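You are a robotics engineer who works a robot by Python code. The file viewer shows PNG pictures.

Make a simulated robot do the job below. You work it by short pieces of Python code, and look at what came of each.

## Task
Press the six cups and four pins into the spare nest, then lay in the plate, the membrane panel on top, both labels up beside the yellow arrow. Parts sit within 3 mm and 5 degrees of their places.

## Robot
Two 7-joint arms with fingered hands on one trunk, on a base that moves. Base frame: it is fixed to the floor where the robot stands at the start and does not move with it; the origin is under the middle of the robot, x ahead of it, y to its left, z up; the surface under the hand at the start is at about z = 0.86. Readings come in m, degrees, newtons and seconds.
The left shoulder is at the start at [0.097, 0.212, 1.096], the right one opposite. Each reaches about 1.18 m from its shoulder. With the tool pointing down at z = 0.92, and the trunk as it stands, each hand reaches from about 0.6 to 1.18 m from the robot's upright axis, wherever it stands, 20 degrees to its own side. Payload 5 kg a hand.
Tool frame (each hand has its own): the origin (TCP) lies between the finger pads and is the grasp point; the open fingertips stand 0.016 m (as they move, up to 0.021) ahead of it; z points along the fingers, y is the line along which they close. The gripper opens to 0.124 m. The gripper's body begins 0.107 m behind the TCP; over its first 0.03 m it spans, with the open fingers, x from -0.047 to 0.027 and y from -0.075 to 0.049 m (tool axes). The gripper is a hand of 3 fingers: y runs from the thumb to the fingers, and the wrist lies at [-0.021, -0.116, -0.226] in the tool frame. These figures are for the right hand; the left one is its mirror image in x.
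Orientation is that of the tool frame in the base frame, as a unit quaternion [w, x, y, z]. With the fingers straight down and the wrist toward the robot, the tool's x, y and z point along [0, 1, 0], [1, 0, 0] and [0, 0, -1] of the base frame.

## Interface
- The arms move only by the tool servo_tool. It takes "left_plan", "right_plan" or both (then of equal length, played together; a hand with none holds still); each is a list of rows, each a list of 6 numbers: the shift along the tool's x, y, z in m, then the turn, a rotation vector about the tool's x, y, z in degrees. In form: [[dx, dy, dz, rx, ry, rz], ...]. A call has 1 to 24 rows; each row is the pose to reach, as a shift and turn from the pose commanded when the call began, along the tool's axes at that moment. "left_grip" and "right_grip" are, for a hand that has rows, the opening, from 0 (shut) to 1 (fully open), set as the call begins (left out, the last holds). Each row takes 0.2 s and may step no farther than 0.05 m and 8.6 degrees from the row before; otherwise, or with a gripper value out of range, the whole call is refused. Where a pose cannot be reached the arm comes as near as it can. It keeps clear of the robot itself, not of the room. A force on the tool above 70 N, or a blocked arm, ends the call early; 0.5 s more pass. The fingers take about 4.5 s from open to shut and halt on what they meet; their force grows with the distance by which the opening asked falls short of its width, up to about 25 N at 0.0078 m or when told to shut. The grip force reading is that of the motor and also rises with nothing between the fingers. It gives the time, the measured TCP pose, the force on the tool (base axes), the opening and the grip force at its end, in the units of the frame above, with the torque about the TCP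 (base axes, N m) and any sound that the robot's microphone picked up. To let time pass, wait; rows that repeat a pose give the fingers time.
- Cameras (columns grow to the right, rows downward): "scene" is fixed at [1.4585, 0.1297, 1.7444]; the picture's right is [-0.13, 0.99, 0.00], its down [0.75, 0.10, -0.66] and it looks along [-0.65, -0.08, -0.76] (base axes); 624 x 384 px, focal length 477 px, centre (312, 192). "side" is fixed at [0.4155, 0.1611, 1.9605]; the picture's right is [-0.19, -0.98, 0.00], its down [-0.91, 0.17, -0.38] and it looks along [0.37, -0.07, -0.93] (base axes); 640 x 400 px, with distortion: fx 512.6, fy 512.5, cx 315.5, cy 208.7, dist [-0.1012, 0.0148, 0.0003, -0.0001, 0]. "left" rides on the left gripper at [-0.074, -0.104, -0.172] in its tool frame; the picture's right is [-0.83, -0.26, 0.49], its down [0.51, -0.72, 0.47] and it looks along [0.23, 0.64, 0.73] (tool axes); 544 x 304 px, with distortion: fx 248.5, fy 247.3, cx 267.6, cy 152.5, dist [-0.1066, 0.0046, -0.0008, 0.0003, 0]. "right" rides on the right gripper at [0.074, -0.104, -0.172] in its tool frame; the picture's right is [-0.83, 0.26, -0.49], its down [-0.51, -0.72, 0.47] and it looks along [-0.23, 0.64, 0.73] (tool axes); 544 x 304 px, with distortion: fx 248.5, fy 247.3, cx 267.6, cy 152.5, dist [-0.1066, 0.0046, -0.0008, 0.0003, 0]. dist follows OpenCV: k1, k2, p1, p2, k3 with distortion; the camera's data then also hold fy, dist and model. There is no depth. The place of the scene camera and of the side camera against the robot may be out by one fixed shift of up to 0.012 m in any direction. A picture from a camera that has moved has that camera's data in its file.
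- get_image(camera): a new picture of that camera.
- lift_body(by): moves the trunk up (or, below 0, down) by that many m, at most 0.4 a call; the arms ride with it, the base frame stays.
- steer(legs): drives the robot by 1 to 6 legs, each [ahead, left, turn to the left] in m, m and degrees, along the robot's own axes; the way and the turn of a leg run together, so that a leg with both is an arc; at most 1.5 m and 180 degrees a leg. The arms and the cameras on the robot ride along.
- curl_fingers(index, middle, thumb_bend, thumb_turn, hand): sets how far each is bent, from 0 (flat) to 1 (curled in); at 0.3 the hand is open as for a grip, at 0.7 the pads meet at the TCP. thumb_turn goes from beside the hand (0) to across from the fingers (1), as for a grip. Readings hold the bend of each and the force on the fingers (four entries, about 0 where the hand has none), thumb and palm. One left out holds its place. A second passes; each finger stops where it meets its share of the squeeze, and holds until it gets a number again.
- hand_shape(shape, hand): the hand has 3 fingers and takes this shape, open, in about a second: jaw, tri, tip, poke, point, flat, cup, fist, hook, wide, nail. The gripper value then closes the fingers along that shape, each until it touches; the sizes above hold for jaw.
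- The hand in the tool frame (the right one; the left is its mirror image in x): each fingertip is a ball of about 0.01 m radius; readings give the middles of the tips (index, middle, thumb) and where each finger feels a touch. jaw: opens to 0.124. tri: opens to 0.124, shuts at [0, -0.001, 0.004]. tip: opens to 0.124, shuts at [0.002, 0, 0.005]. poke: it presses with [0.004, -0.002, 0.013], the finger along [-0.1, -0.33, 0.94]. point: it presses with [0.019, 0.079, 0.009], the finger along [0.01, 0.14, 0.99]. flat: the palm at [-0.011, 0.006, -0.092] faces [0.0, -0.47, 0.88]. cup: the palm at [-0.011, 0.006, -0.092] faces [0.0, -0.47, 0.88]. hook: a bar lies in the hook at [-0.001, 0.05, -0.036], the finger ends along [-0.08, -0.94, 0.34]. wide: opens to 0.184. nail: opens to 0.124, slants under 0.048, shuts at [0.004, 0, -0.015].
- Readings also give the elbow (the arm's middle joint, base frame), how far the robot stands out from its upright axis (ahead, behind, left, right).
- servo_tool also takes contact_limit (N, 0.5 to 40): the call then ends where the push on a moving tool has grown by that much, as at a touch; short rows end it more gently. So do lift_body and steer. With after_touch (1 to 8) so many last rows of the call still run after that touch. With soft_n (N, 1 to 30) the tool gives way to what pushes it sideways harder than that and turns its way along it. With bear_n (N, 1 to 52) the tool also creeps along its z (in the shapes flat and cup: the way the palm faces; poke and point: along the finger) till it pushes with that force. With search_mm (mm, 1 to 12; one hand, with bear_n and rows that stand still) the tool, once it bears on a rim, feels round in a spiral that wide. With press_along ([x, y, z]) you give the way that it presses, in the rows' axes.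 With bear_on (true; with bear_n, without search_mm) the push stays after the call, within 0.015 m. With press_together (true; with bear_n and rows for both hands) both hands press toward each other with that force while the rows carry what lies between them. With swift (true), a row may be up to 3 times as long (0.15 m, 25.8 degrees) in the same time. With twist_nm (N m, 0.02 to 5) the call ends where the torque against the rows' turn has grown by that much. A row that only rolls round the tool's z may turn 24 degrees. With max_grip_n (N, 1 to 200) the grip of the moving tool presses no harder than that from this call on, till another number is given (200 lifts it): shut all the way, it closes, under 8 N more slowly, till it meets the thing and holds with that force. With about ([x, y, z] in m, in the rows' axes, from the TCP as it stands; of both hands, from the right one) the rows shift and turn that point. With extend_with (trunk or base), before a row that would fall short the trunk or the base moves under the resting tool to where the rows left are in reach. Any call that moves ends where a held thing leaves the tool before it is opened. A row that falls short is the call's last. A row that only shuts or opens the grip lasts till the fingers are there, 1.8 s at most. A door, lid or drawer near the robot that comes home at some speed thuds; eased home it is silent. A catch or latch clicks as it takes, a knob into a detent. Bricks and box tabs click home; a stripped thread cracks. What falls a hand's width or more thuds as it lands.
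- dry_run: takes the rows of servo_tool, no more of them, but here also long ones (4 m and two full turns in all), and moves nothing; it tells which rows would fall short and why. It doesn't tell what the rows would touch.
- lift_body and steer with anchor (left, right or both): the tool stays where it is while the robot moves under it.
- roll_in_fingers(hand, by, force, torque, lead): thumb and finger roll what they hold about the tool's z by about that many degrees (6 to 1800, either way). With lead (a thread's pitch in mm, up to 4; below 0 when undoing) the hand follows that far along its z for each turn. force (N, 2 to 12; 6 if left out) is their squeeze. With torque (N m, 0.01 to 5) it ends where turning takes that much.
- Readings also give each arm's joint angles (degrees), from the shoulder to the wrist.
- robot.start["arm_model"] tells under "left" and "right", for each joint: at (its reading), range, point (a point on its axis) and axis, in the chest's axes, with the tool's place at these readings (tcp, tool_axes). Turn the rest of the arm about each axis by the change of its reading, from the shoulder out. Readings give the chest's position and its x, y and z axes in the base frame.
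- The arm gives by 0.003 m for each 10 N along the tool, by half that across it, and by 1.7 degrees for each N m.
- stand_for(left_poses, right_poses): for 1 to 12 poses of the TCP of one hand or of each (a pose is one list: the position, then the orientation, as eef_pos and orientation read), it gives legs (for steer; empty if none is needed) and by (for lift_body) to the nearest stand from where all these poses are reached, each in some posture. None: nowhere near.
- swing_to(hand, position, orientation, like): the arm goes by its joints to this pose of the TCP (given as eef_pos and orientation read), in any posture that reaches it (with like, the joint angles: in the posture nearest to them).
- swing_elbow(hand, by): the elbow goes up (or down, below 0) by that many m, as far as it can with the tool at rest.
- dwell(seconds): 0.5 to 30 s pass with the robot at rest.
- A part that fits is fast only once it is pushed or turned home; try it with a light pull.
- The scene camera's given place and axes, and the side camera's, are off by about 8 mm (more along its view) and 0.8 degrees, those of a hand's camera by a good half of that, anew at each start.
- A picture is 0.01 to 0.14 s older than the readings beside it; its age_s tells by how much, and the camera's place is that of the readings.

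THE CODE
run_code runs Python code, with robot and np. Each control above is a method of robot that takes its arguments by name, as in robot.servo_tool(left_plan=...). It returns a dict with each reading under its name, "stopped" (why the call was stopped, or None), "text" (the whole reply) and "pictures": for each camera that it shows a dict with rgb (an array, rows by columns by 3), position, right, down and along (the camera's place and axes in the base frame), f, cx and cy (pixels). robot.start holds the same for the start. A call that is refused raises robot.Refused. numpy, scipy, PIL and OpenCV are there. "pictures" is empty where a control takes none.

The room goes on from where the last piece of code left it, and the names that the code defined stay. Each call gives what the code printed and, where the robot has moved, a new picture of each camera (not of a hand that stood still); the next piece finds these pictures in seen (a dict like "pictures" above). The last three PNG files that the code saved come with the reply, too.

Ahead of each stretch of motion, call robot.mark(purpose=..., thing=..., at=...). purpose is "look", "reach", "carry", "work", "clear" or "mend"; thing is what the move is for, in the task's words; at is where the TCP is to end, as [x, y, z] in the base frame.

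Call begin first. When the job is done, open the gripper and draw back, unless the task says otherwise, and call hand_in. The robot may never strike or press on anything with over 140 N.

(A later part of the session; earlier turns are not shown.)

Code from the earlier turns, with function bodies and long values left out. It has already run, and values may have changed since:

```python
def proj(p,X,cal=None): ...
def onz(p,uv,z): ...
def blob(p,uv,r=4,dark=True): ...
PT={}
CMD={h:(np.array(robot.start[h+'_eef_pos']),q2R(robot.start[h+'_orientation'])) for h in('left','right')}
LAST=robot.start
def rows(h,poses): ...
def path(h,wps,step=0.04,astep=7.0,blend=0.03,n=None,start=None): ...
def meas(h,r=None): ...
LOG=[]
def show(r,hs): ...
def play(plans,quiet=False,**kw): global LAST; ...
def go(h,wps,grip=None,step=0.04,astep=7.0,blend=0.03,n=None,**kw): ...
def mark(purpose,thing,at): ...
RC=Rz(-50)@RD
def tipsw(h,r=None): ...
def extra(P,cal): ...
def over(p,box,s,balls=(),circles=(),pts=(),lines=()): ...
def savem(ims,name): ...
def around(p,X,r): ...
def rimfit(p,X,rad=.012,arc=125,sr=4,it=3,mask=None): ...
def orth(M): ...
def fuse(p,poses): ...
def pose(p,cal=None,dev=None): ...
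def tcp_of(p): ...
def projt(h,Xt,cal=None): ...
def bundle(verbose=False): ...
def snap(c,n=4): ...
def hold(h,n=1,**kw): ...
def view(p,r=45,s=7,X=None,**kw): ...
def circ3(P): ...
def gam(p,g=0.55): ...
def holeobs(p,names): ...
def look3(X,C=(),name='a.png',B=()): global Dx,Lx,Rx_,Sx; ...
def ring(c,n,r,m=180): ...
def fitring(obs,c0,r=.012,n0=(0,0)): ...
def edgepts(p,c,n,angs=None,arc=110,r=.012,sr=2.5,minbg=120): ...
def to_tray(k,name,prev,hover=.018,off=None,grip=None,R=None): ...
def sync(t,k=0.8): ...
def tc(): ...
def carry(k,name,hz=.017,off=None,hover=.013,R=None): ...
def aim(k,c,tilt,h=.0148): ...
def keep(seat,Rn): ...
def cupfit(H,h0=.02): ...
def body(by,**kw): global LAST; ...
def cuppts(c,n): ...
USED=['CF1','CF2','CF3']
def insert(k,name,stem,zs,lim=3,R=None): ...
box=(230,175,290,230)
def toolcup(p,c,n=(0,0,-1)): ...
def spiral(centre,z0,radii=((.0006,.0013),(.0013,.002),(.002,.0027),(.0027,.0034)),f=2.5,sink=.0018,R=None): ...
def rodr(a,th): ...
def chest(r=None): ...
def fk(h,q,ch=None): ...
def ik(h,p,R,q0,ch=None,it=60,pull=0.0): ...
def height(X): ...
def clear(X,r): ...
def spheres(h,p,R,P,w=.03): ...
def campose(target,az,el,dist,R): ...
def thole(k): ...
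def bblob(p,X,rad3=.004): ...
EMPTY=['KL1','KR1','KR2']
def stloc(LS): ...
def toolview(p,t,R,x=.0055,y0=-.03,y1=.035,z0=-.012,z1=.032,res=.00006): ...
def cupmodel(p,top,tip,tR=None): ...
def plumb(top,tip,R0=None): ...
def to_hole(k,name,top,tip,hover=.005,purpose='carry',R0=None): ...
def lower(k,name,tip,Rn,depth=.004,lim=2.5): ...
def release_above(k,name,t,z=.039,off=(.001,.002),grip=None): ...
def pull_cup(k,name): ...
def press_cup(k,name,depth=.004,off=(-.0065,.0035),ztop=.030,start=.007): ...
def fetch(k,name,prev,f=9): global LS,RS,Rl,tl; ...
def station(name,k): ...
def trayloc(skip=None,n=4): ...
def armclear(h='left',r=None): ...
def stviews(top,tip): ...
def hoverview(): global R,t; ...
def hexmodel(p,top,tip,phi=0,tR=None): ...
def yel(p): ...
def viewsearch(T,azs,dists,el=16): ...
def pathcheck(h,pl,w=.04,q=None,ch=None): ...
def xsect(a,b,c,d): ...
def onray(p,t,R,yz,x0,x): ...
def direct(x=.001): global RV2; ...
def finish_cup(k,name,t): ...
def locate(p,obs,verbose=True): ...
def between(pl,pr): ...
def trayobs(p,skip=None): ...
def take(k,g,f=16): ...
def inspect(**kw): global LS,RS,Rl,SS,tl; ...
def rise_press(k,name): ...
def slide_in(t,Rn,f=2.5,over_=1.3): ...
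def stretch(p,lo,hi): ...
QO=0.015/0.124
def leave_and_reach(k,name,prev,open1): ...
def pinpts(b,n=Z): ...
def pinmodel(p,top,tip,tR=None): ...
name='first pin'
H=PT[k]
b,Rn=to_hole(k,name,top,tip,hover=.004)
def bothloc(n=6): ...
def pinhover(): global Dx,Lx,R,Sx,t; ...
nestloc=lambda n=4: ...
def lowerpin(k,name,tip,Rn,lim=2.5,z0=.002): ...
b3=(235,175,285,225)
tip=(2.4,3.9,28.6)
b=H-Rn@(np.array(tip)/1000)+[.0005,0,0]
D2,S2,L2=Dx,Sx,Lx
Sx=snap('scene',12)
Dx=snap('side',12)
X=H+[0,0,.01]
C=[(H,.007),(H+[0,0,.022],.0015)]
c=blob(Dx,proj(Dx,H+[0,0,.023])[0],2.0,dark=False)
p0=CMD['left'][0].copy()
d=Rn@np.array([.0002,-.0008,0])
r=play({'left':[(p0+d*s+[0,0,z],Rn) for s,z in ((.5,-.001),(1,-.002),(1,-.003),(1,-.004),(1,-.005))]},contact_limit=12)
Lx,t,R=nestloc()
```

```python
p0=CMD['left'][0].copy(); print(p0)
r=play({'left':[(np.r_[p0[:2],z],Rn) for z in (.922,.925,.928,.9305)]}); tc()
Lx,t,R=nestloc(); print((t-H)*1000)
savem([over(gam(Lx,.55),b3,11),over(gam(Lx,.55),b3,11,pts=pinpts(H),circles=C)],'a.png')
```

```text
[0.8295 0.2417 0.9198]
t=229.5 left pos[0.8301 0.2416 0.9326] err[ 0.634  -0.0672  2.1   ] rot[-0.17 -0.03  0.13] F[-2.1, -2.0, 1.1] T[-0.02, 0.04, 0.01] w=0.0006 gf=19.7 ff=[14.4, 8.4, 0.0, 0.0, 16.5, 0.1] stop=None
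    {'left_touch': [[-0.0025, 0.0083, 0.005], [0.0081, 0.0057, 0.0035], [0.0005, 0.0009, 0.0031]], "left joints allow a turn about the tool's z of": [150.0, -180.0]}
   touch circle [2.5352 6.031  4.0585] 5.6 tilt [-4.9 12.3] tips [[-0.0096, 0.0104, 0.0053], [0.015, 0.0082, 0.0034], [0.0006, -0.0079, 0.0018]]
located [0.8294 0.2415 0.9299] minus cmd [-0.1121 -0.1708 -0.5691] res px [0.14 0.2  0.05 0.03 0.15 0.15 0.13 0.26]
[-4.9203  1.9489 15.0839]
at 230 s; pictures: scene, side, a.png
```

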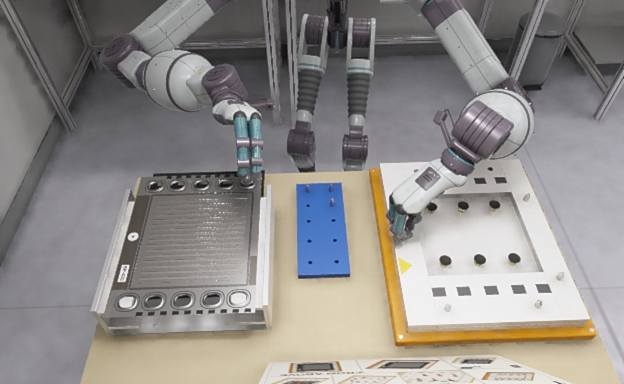

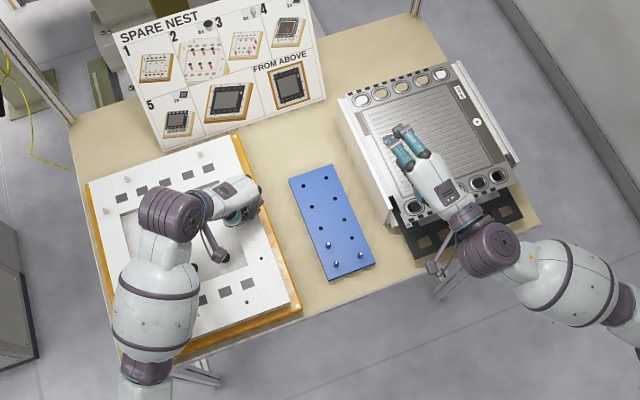

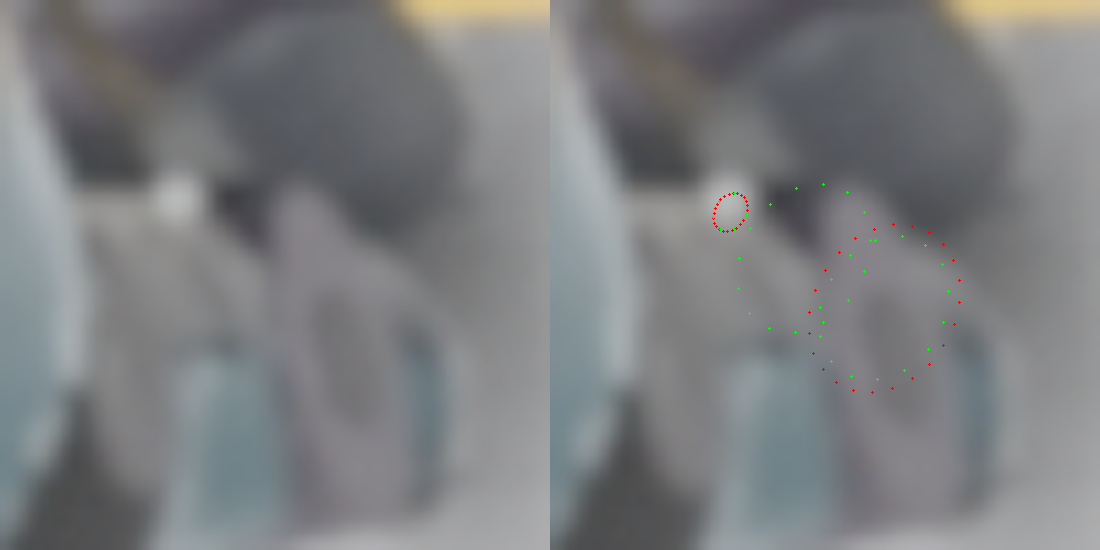

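```python
CMD['left']=(t,Rn); g=np.r_[t[:2]+[-.0003,-.0003],H[2]+.0185]
mark('work',name,g)
play({'left':[(t,Rn),(t,Rn),((t+g)/2,Rn),(g,Rn)]},left_grip=.012/.124)
hold('left',1,left_grip=0.0,max_grip_n=20); tc()
Lx,t,R=nestloc(); print((t-H)*1000)
r=play({'left':[(g+[0,0,-z],Rn) for z in (.002,.004,.006,.008,.010,.012,.0135)]},contact_limit=30); tc()
if r['stopped']: keep(g,Rn)
Lx,t,R=nestloc(); print((t-H)*1000)
savem([over(gam(Lx,.55),b3,11),over(gam(Lx,.55),b3,11,pts=pinpts(H),circles=C)],'a.png')
```

```text
t=231.1 left pos[0.8294 0.2436 0.9348] err[0.3461 2.4036 1.4529] rot[-0.17 -0.03  0.24] F[0.2, -0.6, 0.7] T[-0.01, 0.04, -0.04] w=0.0143 gf=0.0 ff=[0.2, 0.0, 0.0, 0.1, 0.0, 0.0] stop=None
    {"left joints allow a turn about the tool's z of": [150.0, -180.0]}
t=232.4 left pos[0.8296 0.2437 0.9343] err[0.5461 2.5036 0.9529] rot[-0.17 -0.03  0.24] F[-0.4, 0.2, -0.5] T[0.01, 0.05, 0.01] w=0.0019 gf=13.5 ff=[5.7, 2.5, 0.0, 0.0, 7.1, 0.0] stop=None
    {'left_mean force': [0.8, -0.21, 0.11], 'left_touch': [[-0.0026, 0.0086, 0.0056], [0.0079, 0.0059, 0.0049], [0.0008, -0.0002, 0.0047]], 'right_mean force': [0.33, -0.08, -0.02], "left joints allow a turn about the tool's z of": [150.0, -180.0]}
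   touch circle [2.1618 5.3867 5.1136] 5.8 tilt [-2.6  4.8] tips [[-0.0079, 0.0139, 0.005], [0.0166, 0.0053, 0.0034], [-0.0009, -0.0086, 0.0027]]
located [0.8297 0.242  0.9325] minus cmd [ 0.6008  0.7842 -0.8192] res px [0.12 0.25 0.08 0.02 0.13 0.07 0.15 0.29]
[-4.6194  2.4331 17.6808]
t=234.0 left pos[0.8272 0.2426 0.9297] err[-1.8539  1.4036  9.8529] rot[-0.38 -0.47  0.24] F[-2.7, 4.0, 15.8] T[-0.02, -0.09, 0.04] w=0.0 gf=20.0 ff=[14.2, 13.6, 0.1, 0.0, 18.0, 0.0] stop=None
    {'left_touch': [[-0.0023, 0.0081, 0.0042], [0.0081, 0.0058, 0.0034], [0.0015, 0.0029, 0.0032]], "left joints allow a turn about the tool's z of": [150.0, -180.0], 'heard': 'snap'}
   touch circle [3.1554 8.0468 3.9676] 5.5 tilt [-2.3  9.2] tips [[-0.009, 0.01, 0.0035], [0.0146, 0.0019, 0.0027], [0.0003, -0.0051, 0.001]]
located [0.828  0.2424 0.9296] minus cmd [-1.0844  1.2268  9.7194] res px [0.16 0.57 0.26 0.05 0.14 0.14 0.23 0.11 0.27]
[-6.3047  2.8757 14.7194]
at 234 s; pictures: scene, side, a.png
```

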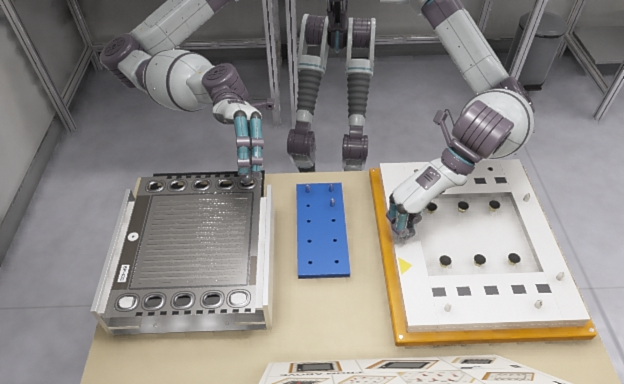

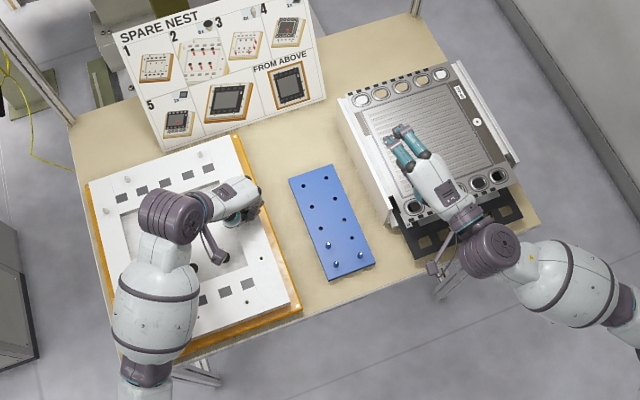

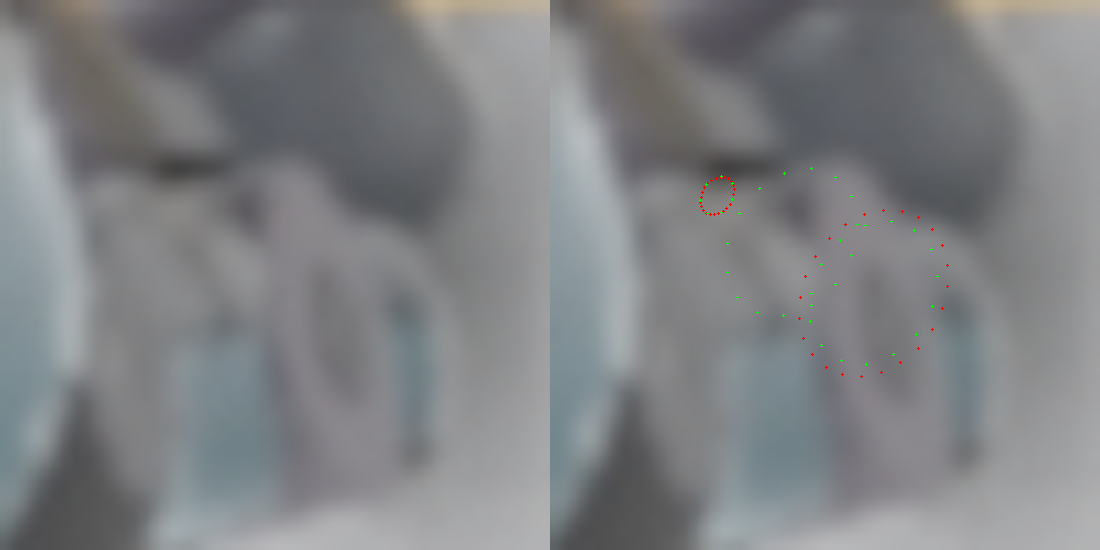

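```python
r=play({'left':[(np.r_[g[:2],z],Rn) for z in (.923,.928,.932,.935,.9365)]}); tc()
Lx,t,R=nestloc(); print((t-H)*1000)
```

```text
t=235.5 left pos[0.829  0.2423 0.939 ] err[-0.0539  1.1036  2.5   ] rot[-0.21  0.08  0.13] F[-3.0, -0.8, 0.3] T[0.02, 0.03, -0.04] w=0.0 gf=5.1 ff=[0.1, 0.1, 0.1, 0.0, 0.0, 0.1] stop=None
    {"left joints allow a turn about the tool's z of": [150.0, -90.0]}
located [0.8285 0.2416 0.9376] minus cmd [-0.5833  0.4071  1.0575] res px [0.29 0.25 0.31 0.14 0.08 0.12 0.06 0.13 0.29]
[-5.8036  2.056  22.7104]
at 235 s; pictures: scene, left, side
```

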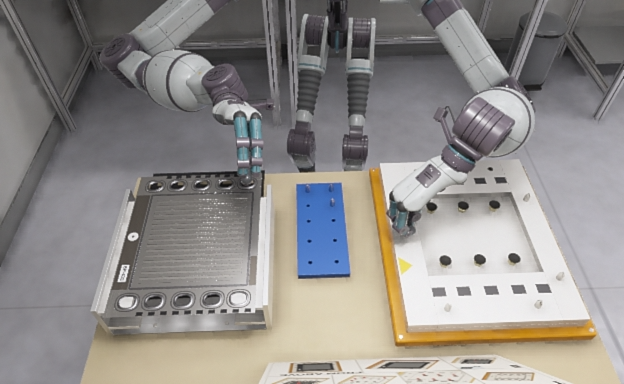

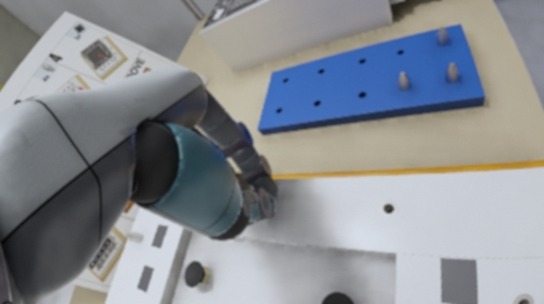

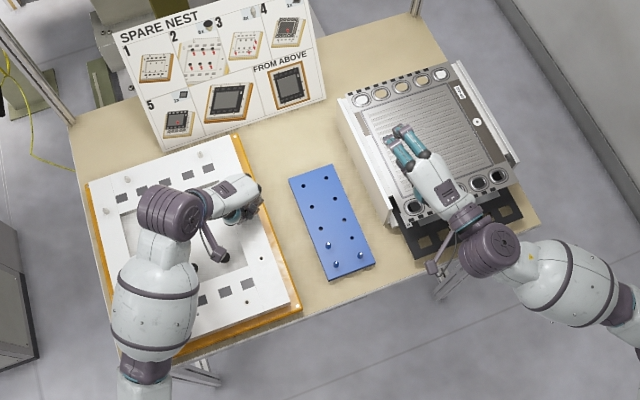

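```python
USED.append('PRf'); OFFQ=np.array([.003,.0045,.0185])
def next_pin(k,name,prev):
    g=PT[k]-RC@OFFQ; p0,R0=CMD['left']
    mark('clear',prev,p0+[0,0,.018])
    play({'left':[(p0+[0,0,z],R0) for z in (.002,.008,.018)]},left_grip=QO)
    mark('reach',name,g)
    pl=path('left',[(np.r_[p0[:2]+.08*(g-p0)[:2],.982],R0),(np.r_[g[:2]+.12*(p0-g)[:2],.972],RC),(g+[0,0,.026],RC)],step=0.033,blend=0.04)
    play({'left':pl},left_grip=QO); print(armclear(),between([CMD['left']],[CMD['right']]))
    return g
g=next_pin('QL1','second pin','first pin')
Lx,t,R=trayloc(None,6); print('pin in tool',R.T@(PT['QL1']-t)*1000)
Sx=snap('scene',8)
savem([view(gam(Lx,.6),35,8,X=PT['QL1']+[0,0,.015],pts=pinpts(PT['QL1'])),view(gam(Lx,.6),25,11,X=PT['QL2']+[0,0,.011],pts=pinpts(PT['QL2'])),view(Sx,10,22,X=PT['PRf']+[0,0,.011],pts=pinpts(PT['PRf']))],'a.png')
```

```text
t=236.5 left pos[0.8291 0.2426 0.9569] err[0.0461 1.4036 2.4   ] rot[-0.07  0.01  0.24] F[-0.7, -0.8, 0.4] T[-0.01, 0.0, -0.01] w=0.0146 gf=0.1 ff=[0.0, 0.1, 0.1, 0.2, 0.0, 0.1] stop=None
    {"left joints allow a turn about the tool's z of": [150.0, -190.0]}
t=238.9 left pos[0.7415 0.0799 0.9195] err[1.0447 0.6615 0.7666] rot[0.22 0.08 0.39] F[-0.3, -0.3, -0.6] T[0.01, 0.0, 0.02] w=0.0147 gf=0.1 ff=[0.0, 0.1, 0.0, 0.0, 0.0, 0.0] stop=None
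    {"left joints allow a turn about the tool's z of": [160.0, -140.0]}
[0.166 0.069 0.071 0.061 0.081 0.178 0.136 0.34  0.206] [0.1034]
located [0.7416 0.0809 0.919 ] minus cmd [1.1834 1.6979 0.2224] res px [0.09]
pin in tool [ 0.8399  5.1938 44.7081]
at 239 s; pictures: scene, left, side, a.png
```

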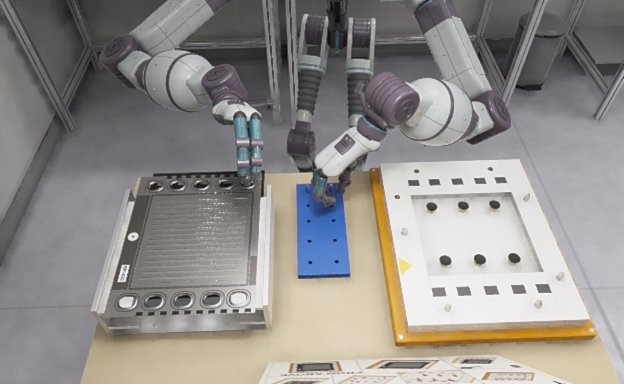

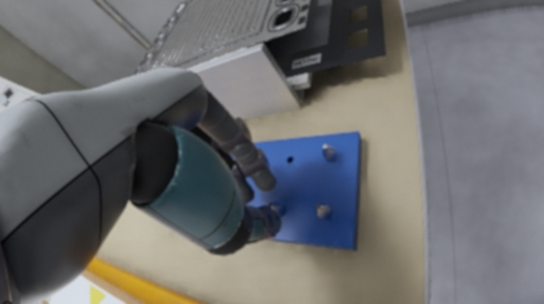

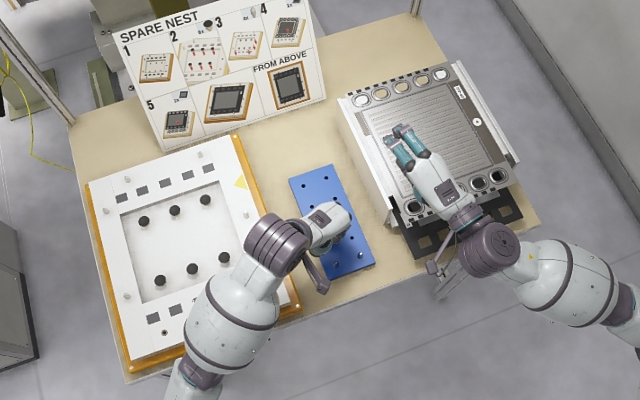

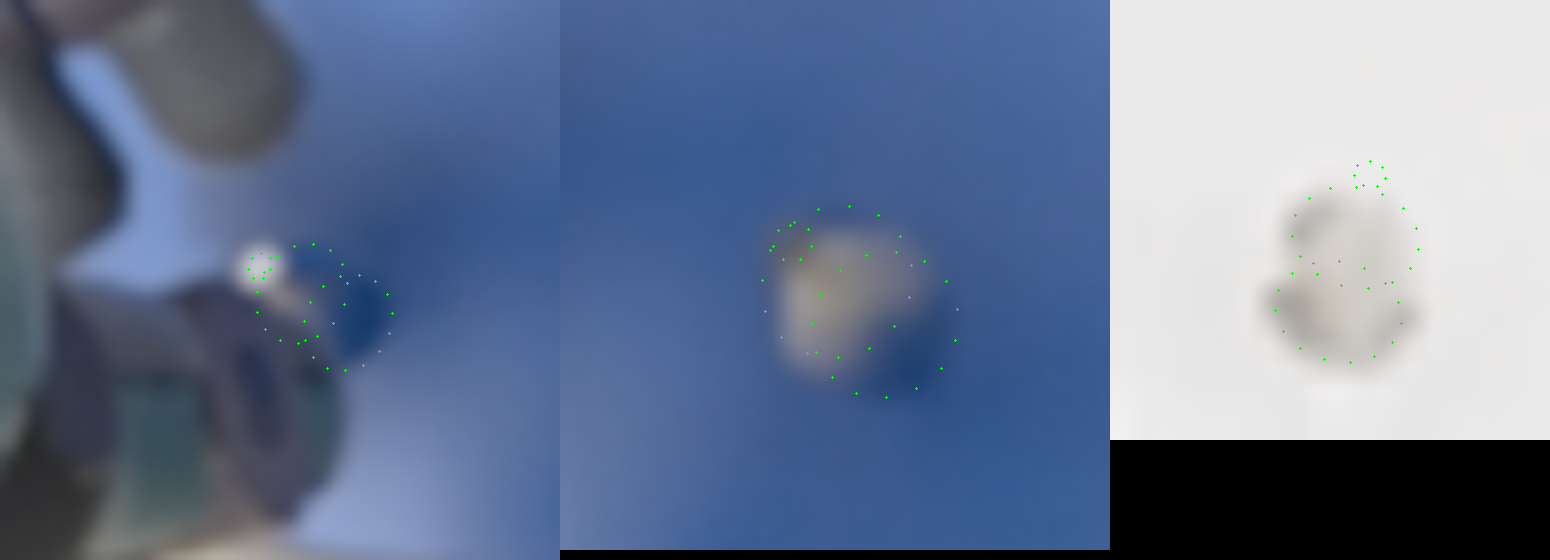

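```python
def pinloc(k,n=5):
    p=snap('left',n); ob=trayobs(p,None)
    X=PT[k]+[0,0,.022]; c=proj(p,X)[0]; 
    t,R=locate(p,ob) if ob else tcp_of(p); print('pin in tool',R.T@(PT[k]-t)*1000); return p,t,R
sync(t,.8)
play({'left':path('left',[(g+[0,0,.014],RC),(g,RC)],n=5,blend=.008)})
Lx,t,R=pinloc('QL1')
savem([over(gam(Lx,.55),b3,11,pts=pinpts(PT['QL1']))],'a.png')
```

```text
t=240.3 left pos[0.7413 0.079  0.8944] err[ 0.8447 -0.2385  1.6666] rot[0.22 0.08 0.39] F[0.0, 0.2, -0.2] T[0.01, 0.0, 0.0] w=0.0147 gf=0.0 ff=[0.0, 0.0, 0.0, 0.1, 0.0, 0.1] stop=None
    {"left joints allow a turn about the tool's z of": [160.0, -70.0]}
located [0.7408 0.0789 0.8936] minus cmd [ 0.3615 -0.294   0.9072] res px [0.02]
pin in tool [ 2.8654  4.093  19.4035]
at 240 s; pictures: scene, left, side, a.png
```

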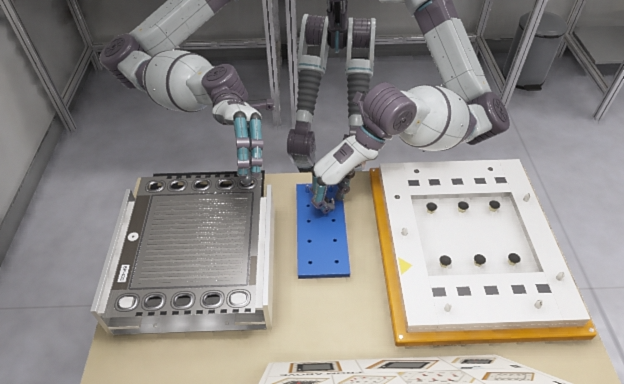

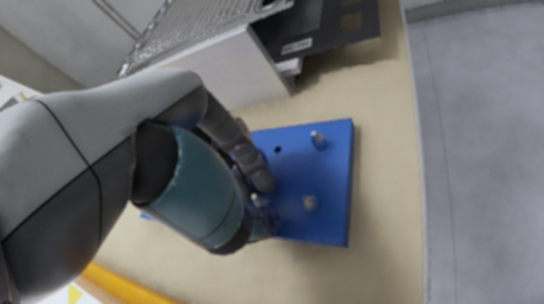

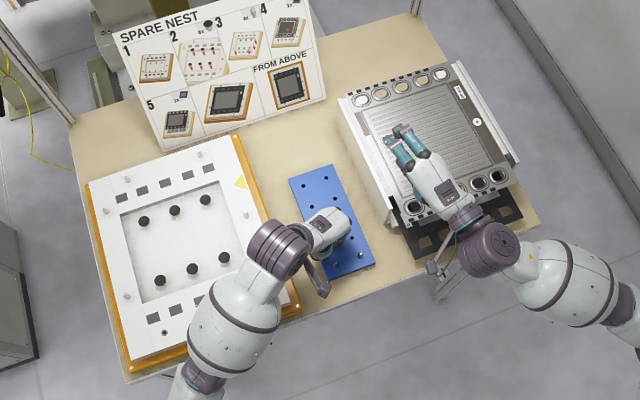

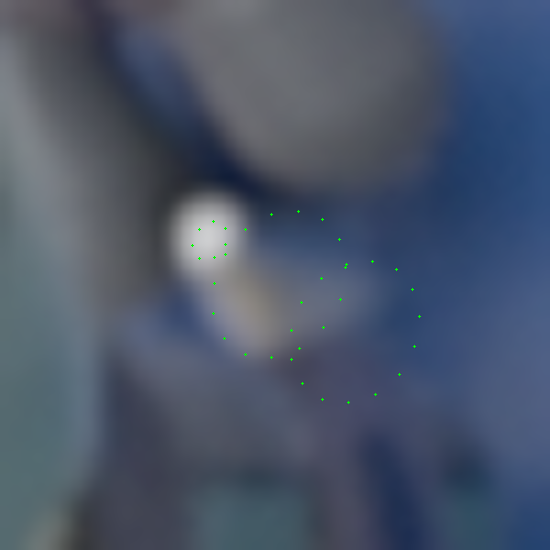

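```python
play({'left':[(g+[0,0,-.0009],RC)]},left_grip=0.0,max_grip_n=9)
if LAST['left_grasp_force']<5: hold('left',1,left_grip=0.0)
tc(); print(LAST.get('left_touch'))
Lx,t,R=pinloc('QL1')
savem([over(gam(Lx,.55),b3,11,pts=pinpts(PT['QL1']))],'b.png')
```

```text
t=241.7 left pos[0.7414 0.0795 0.8935] err[0.9447 0.2615 1.6666] rot[0.22 0.08 0.39] F[-0.4, -0.3, -0.3] T[0.04, -0.02, 0.03] w=0.0034 gf=6.7 ff=[3.1, 2.5, 0.0, 0.1, 4.5, 0.0] stop=None
    {'left_touch': [[-0.0021, 0.0059, 0.0054], [0.0094, 0.007, 0.0059], [0.0022, -0.0024, 0.0047]], "left joints allow a turn about the tool's z of": [160.0, -70.0]}
   touch circle [3.922 3.728 5.382] 6.4 tilt [1.9 5.8] tips [[-0.0094, 0.0098, 0.0048], [0.0166, 0.0105, 0.0048], [-0.0002, -0.0097, 0.0026]]
[[-0.0021, 0.0059, 0.0054], [0.0094, 0.007, 0.0059], [0.0022, -0.0024, 0.0047]]
located [0.7405 0.0796 0.8924] minus cmd [0.0505 0.3895 0.5893] res px [0.04]
pin in tool [ 2.6654  4.8294 18.1792]
at 242 s; pictures: scene, left, side, b.png
```

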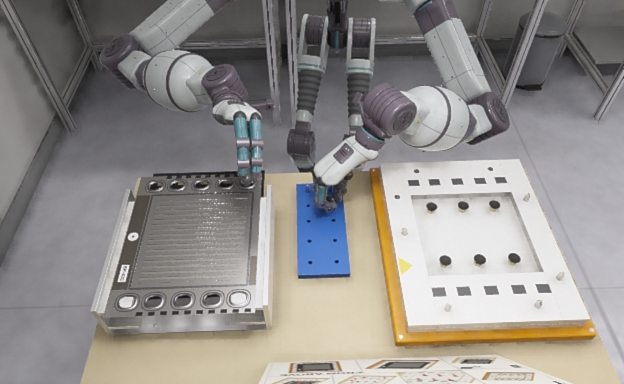

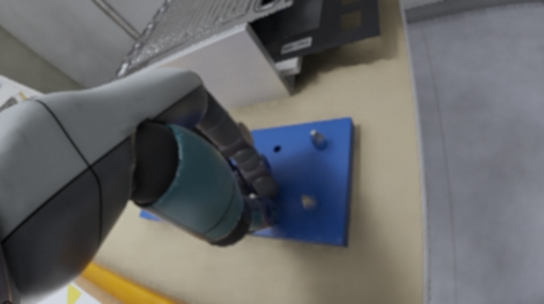

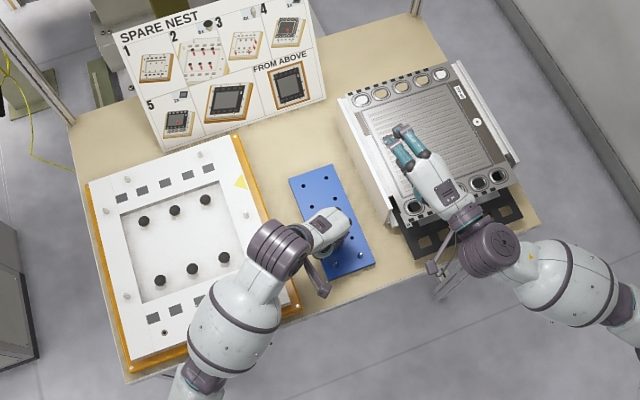

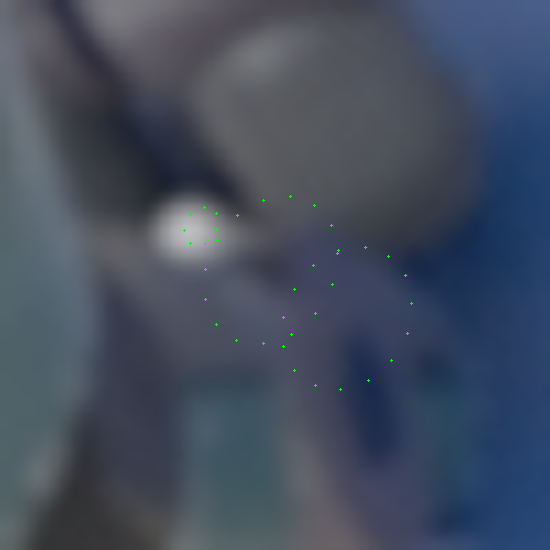

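```python
def dot(p,c0=(252.5,195.3)):
    g_=p['f32'].mean(2); x0,y0=int(c0[0])-4,int(c0[1])-4; w=g_[y0:y0+10,x0:x0+10]; w=np.clip(w-.6*w.max(),0,None); yy,xx=np.mgrid[0:10,0:10]
    return np.array([(w*xx).sum()/w.sum()+x0,(w*yy).sum()/w.sum()+y0])
print(dot(Lx)); name='second pin'; k='PRn'; H=PT[k]
p0,R0=CMD['left']; mark('carry',name,H+[0,0,.03])
play({'left':[(p0+[0,0,z],R0) for z in (.002,.005,.009)]}); tc()
Lx=snap('left',3); print(dot(Lx))
savem([over(gam(Lx,.55),b3,11)],'b.png')
```

```text
[251.7813 195.6651]
t=242.8 left pos[0.7395 0.0795 0.9018] err[-0.9553  0.2615  0.9666] rot[0.11 0.04 0.24] F[0.1, 0.2, 0.0] T[-0.01, 0.01, 0.03] w=0.0018 gf=8.7 ff=[4.0, 3.3, 0.0, 0.1, 6.1, 0.1] stop=None
    {'left_touch': [[-0.0021, 0.0061, 0.0045], [0.0088, 0.0069, 0.0051], [0.0033, -0.001, 0.0042]], "left joints allow a turn about the tool's z of": [160.0, -70.0]}
   touch circle [3.4871 4.7325 4.6659] 5.8 tilt [2.8 4.5] tips [[-0.0095, 0.0105, 0.0043], [0.0166, 0.0105, 0.0048], [-0.0002, -0.0097, 0.0026]]
[251.5694 195.2538]
at 243 s; pictures: scene, left, side, b.png
```

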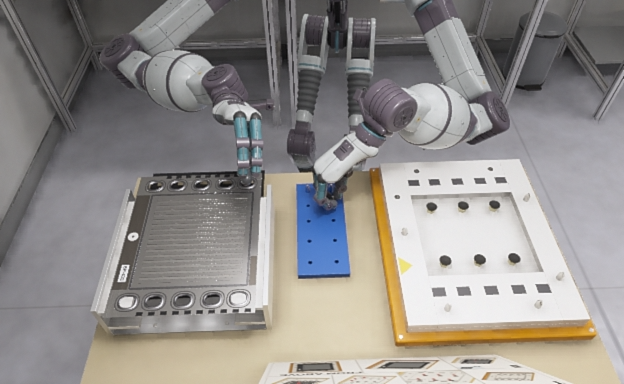

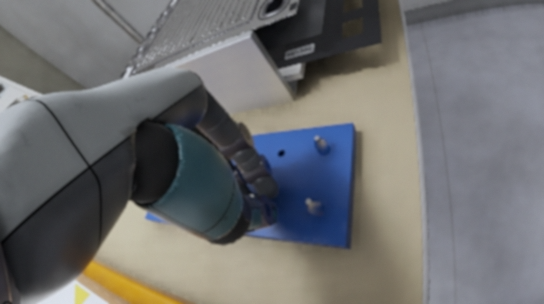

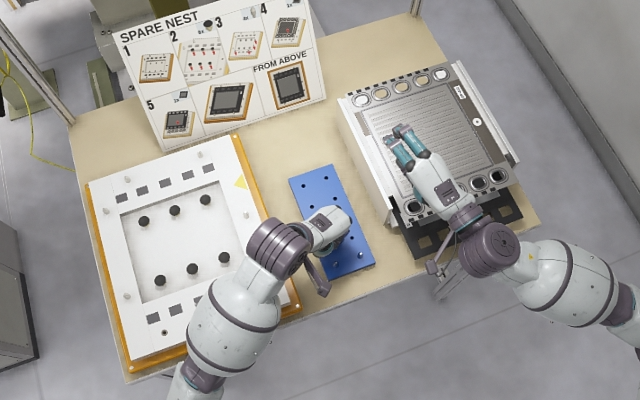

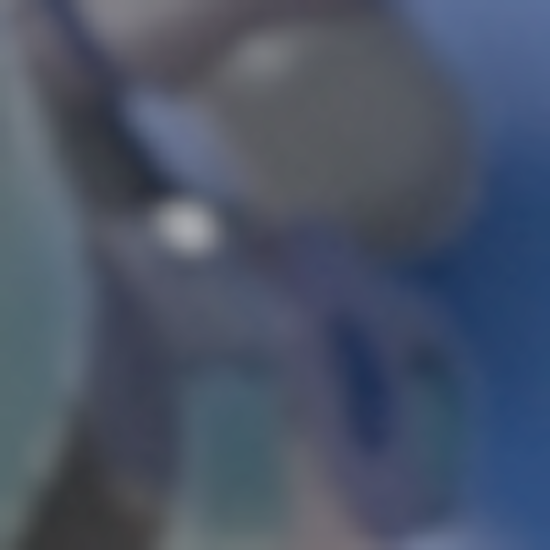

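```python
EMPTY.append('QL1'); top=(3.8,4.5,-6.0); tip=(3.2,4.1,28.0)
def carry_pin(k,name,top,tip,hover=.005,R0=None):
    Rn=plumb(top,tip,R0); b=PT[k]-Rn@(np.array(tip)/1000); p0,Ra=CMD['left']
    up=[(p0+[0,0,.007],Ra)]
    pl=up+path('left',[(np.r_[p0[:2]+.05*(b-p0)[:2],.965],Ra),(np.r_[b[:2]+.12*(p0-b)[:2],.988],Rn),(b+[0,0,hover],Rn)],step=.033,blend=.04,start=up[-1])
    dr=robot.dry_run(left_plan=rows('left',pl)); pathcheck('left',pl)
    if not dr['text'].startswith('every'): print(dr['text']); return None
    mark('carry',name,b); r=play({'left':pl}); tc(); print(r['left_elbow']); return b,Rn
b,Rn=carry_pin(k,name,top,tip)
pinhover(); print(dot(Lx))
```

```text
left ik err 0.0001 hand clear -0.017 arm clear 0.054 [ 76.  43. -23. 109.  70. -89. -10.] [0.3591 0.5254 0.9243]
t=245.3 left pos[0.7294 0.2242 0.9492] err[-0.539   0.7913  1.5018] rot[-0.15  0.23  0.39] F[-0.9, 0.1, -0.5] T[0.0, 0.03, 0.04] w=0.0019 gf=8.7 ff=[5.0, 3.6, 0.0, 0.1, 6.4, 0.1] stop=None
    {'left_touch': [[-0.0024, 0.0055, 0.0053], [0.0084, 0.0069, 0.0045], [0.0026, -0.0008, 0.0048]], "left joints allow a turn about the tool's z of": [170.0, -160.0]}
   touch circle [3.1776 4.8076 4.8604] 5.6 tilt [-4.4  1.1] tips [[-0.0077, 0.0098, 0.0054], [0.0166, 0.0105, 0.0048], [0.0001, -0.0093, 0.0025]]
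[0.3596, 0.5243, 0.9244]
located [0.7292 0.2233 0.9485] minus cmd [-0.6931 -0.1326  0.7815] res px [0.09 0.12 0.06 0.04 0.25 0.19 0.09]
stem off hole [-0.7718 -0.1553  5.7664]
[252.2928 193.3554]
at 245 s; pictures: scene, left, side, a.png
```

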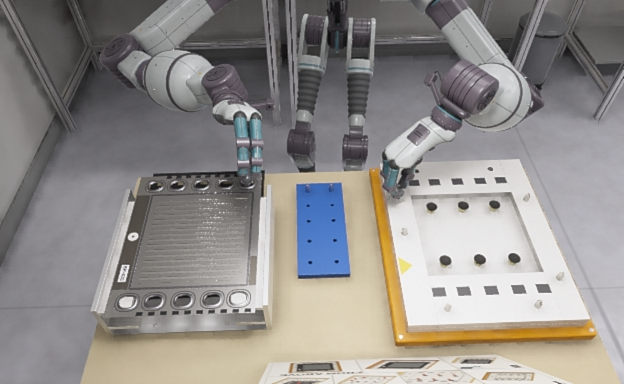

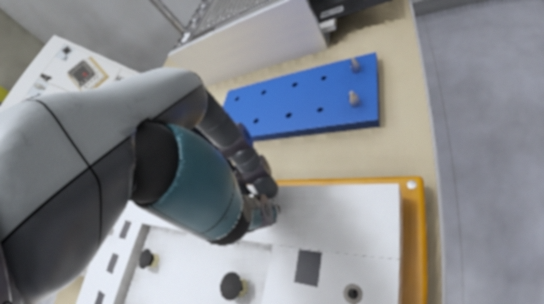

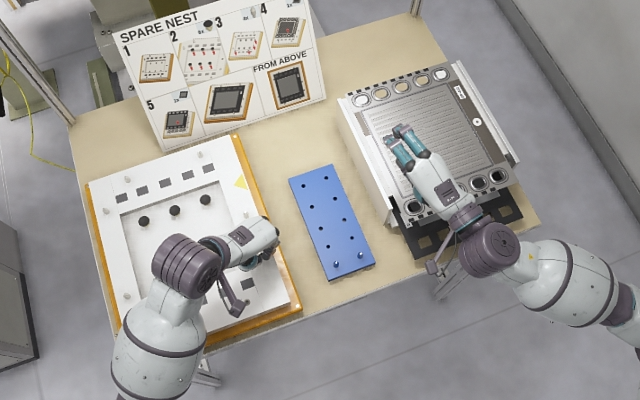

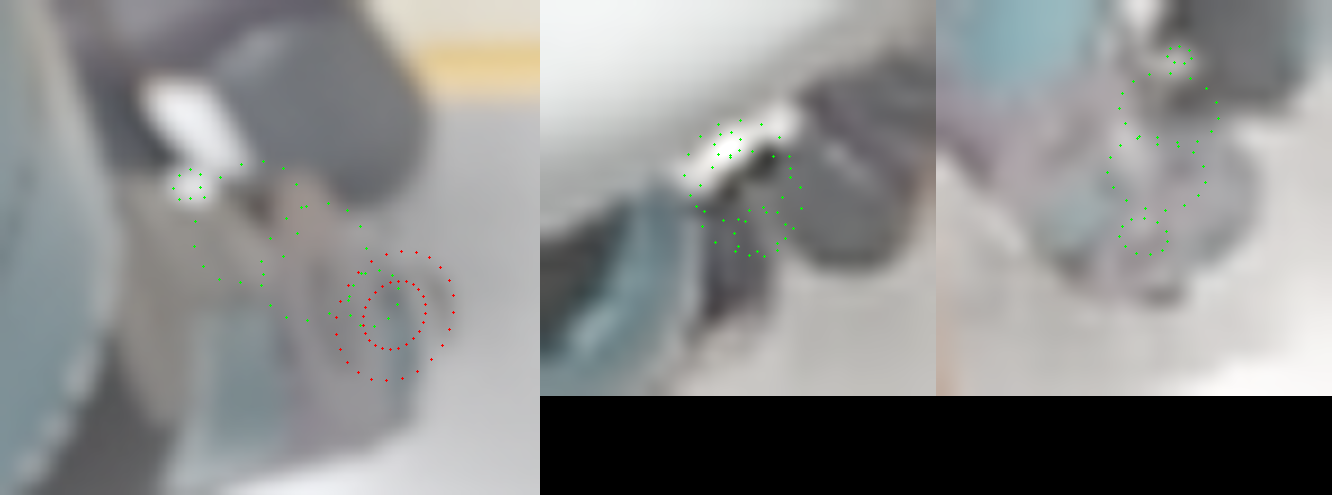

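```python
sync(t,.8)
def lowerpin(k,name,tip,Rn,lim=4):
    H=PT[k]; b=H-Rn@(np.array(tip)/1000); mark('work',name,b-[0,0,.012])
    r=play({'left':[(b+[0,0,z],Rn) for z in (.0035,.002,.0005,-.001,-.0025,-.004,-.0055)]},contact_limit=lim); tc()
    p,t,R=nestloc(n=4)
    if r['stopped']: CMD['left']=(np.r_[b[:2],t[2]],Rn)
    e=(t+R@(np.array(tip)/1000)-H); print('stem off hole',e*1000)
    S_=snap('scene',8)
    savem([over(gam(p,.45),box,9,pts=pinmodel(p,top,tip),circles=[(H,.007)]),view(gam(S_),11,18,X=H+[0,0,.012],pts=pinmodel(S_,top,tip,(t,R)))],'a.png')
    return r,t,e,b
r,t,e,b=lowerpin(k,name,tip,Rn)
```

```text
t=246.9 left pos[0.729  0.2226 0.9404] err[-0.939  -0.8087  3.2018] rot[-0.07  0.01  0.39] F[0.2, 1.1, 2.0] T[0.02, 0.01, 0.04] w=0.0019 gf=9.3 ff=[5.1, 4.0, 0.0, 0.1, 7.0, 0.0] stop=None
    {'left_touch': [[-0.0022, 0.0059, 0.0054], [0.0091, 0.0067, 0.0058], [0.0018, -0.0011, 0.0043]], "left joints allow a turn about the tool's z of": [170.0, -160.0]}
   touch circle [3.5886 4.4949 5.2955] 6.0 tilt [1.3 9.6] tips [[-0.0081, 0.0088, 0.0053], [0.0166, 0.0105, 0.0048], [0.0001, -0.0093, 0.0025]]
located [0.7293 0.2232 0.9384] minus cmd [-0.6366 -0.2386  1.1781] res px [0.24 0.11 0.08 0.16 0.19 0.35 0.04]
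stem off hole [-0.6819 -0.2027 -4.3324]
at 247 s; pictures: scene, left, side, a.png
```

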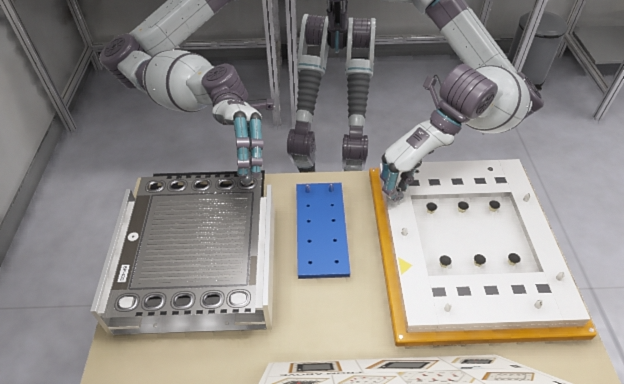

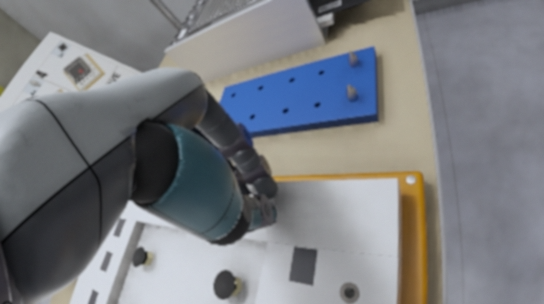

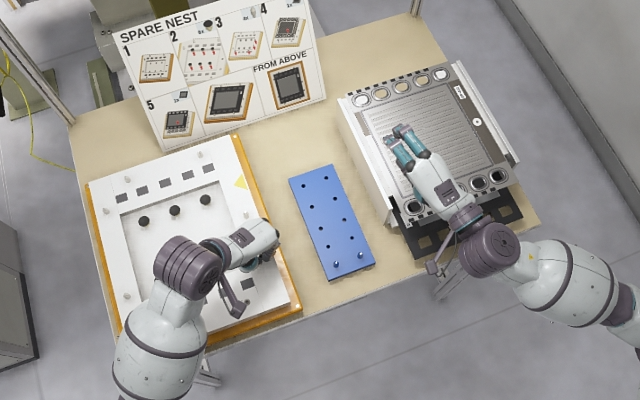

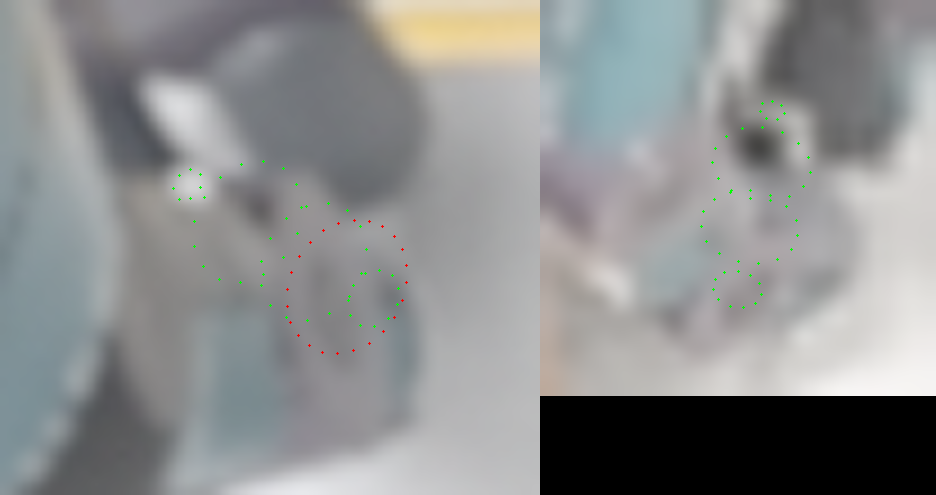

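```python
def presspin(b,Rn,zs=(-.007,-.009,-.011,-.013,-.015,-.017,-.019,-.0205,-.0215),d=(0,0,0)):
    r=play({'left':[(b+np.array(d)+[0,0,z],Rn) for z in zs]},left_grip=0.0,max_grip_n=18,contact_limit=26); tc()
    if r['stopped']: keep(b,Rn)
    p,t,R=nestloc(); print((t-H)*1000)
    savem([over(gam(p,.55),b3,11,pts=pinpts(H))],'a.png'); return r,t
r,t=presspin(b,Rn)
```

```text
t=249.0 left pos[0.7287 0.2236 0.9309] err[-1.239   0.1913  9.7018] rot[-0.14 -0.13  0.39] F[-1.3, 3.0, 14.5] T[0.06, -0.02, 0.03] w=0.0015 gf=17.6 ff=[0.1, 16.4, 0.0, 0.0, 24.4, 0.1] stop=None
    {'left_touch': [None, [0.0107, 0.0089, 0.0043], [-0.0013, -0.0023, 0.0055]], "left joints allow a turn about the tool's z of": [170.0, -160.0], 'heard': 'snap'}
located [0.7298 0.2231 0.9282] minus cmd [-0.1606 -0.3551  7.0342] res px [0.07 0.08 0.1  0.24 0.09 0.18 0.11]
[-5.8364  0.6636 13.4232]
at 249 s; pictures: scene, left, side, a.png
```

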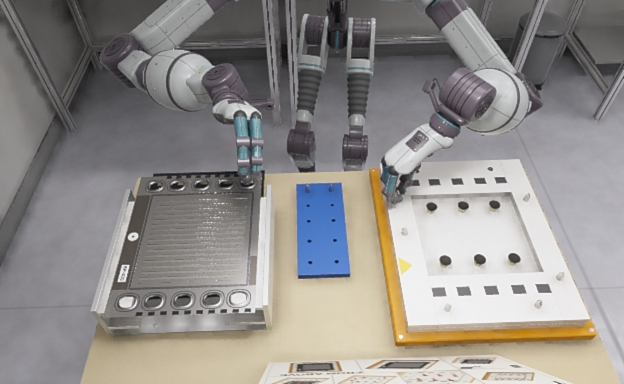

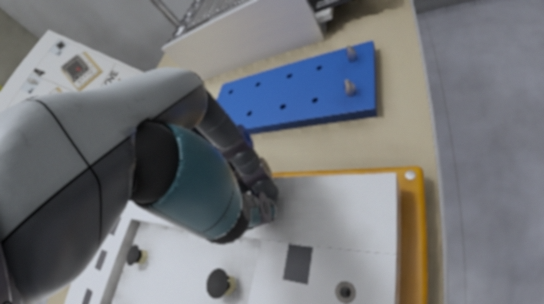

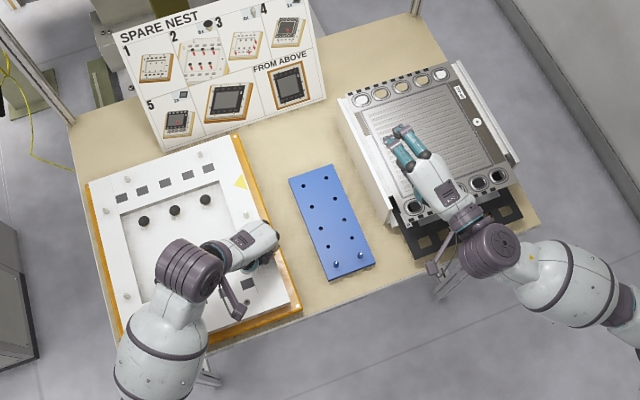

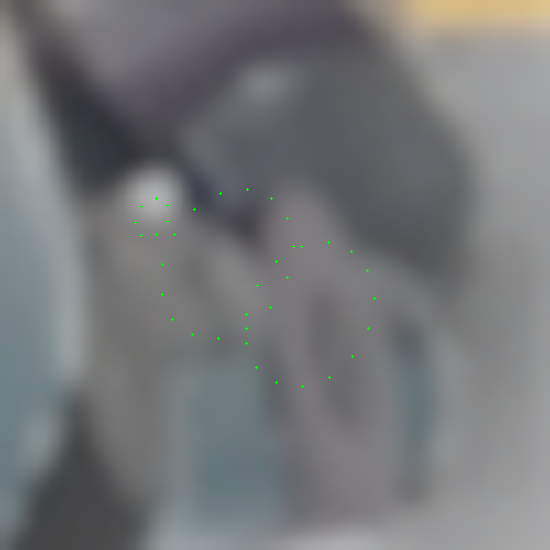

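```python
def pullpin(b,Rn,t):
    z0=CMD['left'][0][2]; z1=t[2]+.0055
    r=play({'left':[(np.r_[b[:2],z0+(z1-z0)*s],Rn) for s in (.25,.55,.8,1,1)]},left_grip=0.0,max_grip_n=12); tc()
    p,t2,R=nestloc(); print((t2-H)*1000)
    savem([over(gam(p,.55),b3,11,pts=pinpts(H))],'a.png'); return r
r=pullpin(b,Rn,t)
```

```text
t=250.1 left pos[0.7294 0.2233 0.9326] err[-0.539  -0.1087 -1.1323] rot[-0.08  0.38  0.35] F[-0.6, 2.9, -4.6] T[0.02, -0.02, 0.03] w=0.0004 gf=12.0 ff=[13.8, 12.4, 0.0, 0.0, 0.1, 0.0] stop=None
    {'left_touch': [[-0.0028, 0.0037, 0.0039], [0.0099, 0.0095, 0.0049], None], "left joints allow a turn about the tool's z of": [170.0, -160.0]}
located [0.729  0.2238 0.9313] minus cmd [-0.9389  0.3543 -2.3986] res px [0.01 0.08 0.11 0.18 0.13 0.5  0.09]
[-6.6147  1.373  16.5246]
at 250 s; pictures: scene, side, a.png
```

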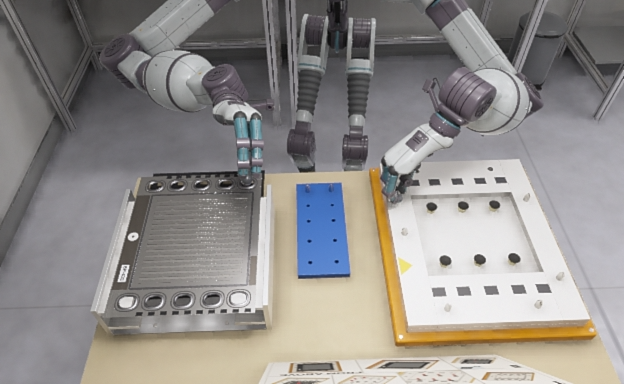

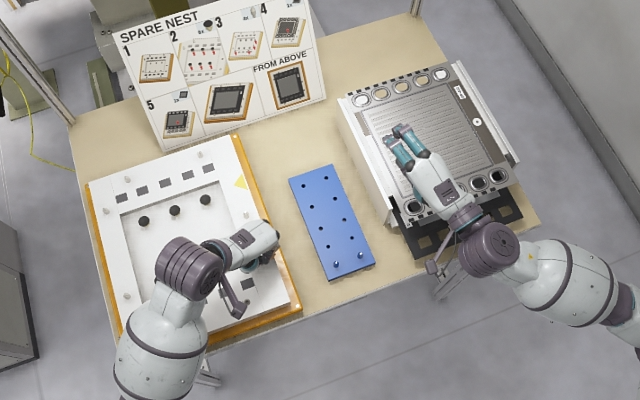

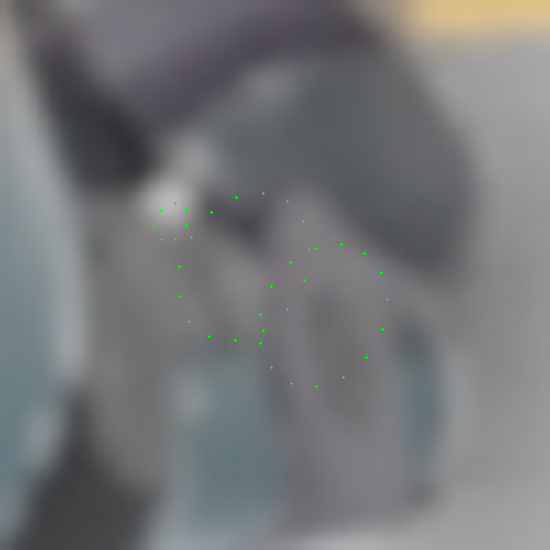

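```python
USED.append('PRn')
def next_pin(k,name,prev):
    g=PT[k]-RC@OFFQ; p0,R0=CMD['left']
    mark('clear',prev,p0+[0,0,.022])
    play({'left':[(p0+[0,0,z],R0) for z in (-.001,0,.003,.010,.022)]},left_grip=QO)
    mark('reach',name,g)
    pl=path('left',[(np.r_[p0[:2]+.08*(g-p0)[:2],.982],R0),(np.r_[g[:2]+.12*(p0-g)[:2],.972],RC),(g+[0,0,.026],RC)],step=0.033,blend=0.04)
    dr=robot.dry_run(left_plan=rows('left',pl))
    if not dr['text'].startswith('every'): print(dr['text']); return None
    play({'left':pl},left_grip=QO); print(armclear(),between([CMD['left']],[CMD['right']]))
    return g
OFFQ=np.array([.003,.0045,.0178])
g=next_pin('QL2','third pin','second pin')
Lx,t,R=pinloc('QL2'); Sx=snap('scene',8)
savem([view(gam(Lx,.6),35,8,X=PT['QL2']+[0,0,.015],pts=pinpts(PT['QL2'])),view(gam(Lx,.6),25,11,X=PT['QR2']+[0,0,.011],pts=pinpts(PT['QR2'])),view(Sx,10,22,X=PT['PRn']+[0,0,.011],pts=pinpts(PT['PRn']))],'a.png')
```

```text
t=252.8 left pos[0.7302 0.2233 0.9553] err[ 0.261  -0.1087 -0.4323] rot[-0.04  0.27  0.35] F[0.2, 0.8, -0.4] T[0.02, -0.02, -0.04] w=0.0165 gf=0.1 ff=[0.0, 0.0, 0.1, 0.0, 0.0, 0.0] stop=None
    {"left joints allow a turn about the tool's z of": [170.0, -160.0]}
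t=255.1 left pos[0.6976 0.0706 0.919 ] err[ 1.4304 -0.6292  0.9666] rot[0.   0.   0.35] F[0.1, -1.3, 0.4] T[-0.02, 0.04, -0.02] w=0.0165 gf=0.1 ff=[0.0, 0.0, 0.1, 0.1, 0.1, 0.1] stop=None
    {"left joints allow a turn about the tool's z of": [160.0, -150.0]}
[0.177 0.078 0.081 0.074 0.085 0.178 0.136 0.342 0.211] [0.0989]
pin in tool [ 2.5481  3.6744 44.3496]
at 255 s; pictures: scene, left, side, a.png
```

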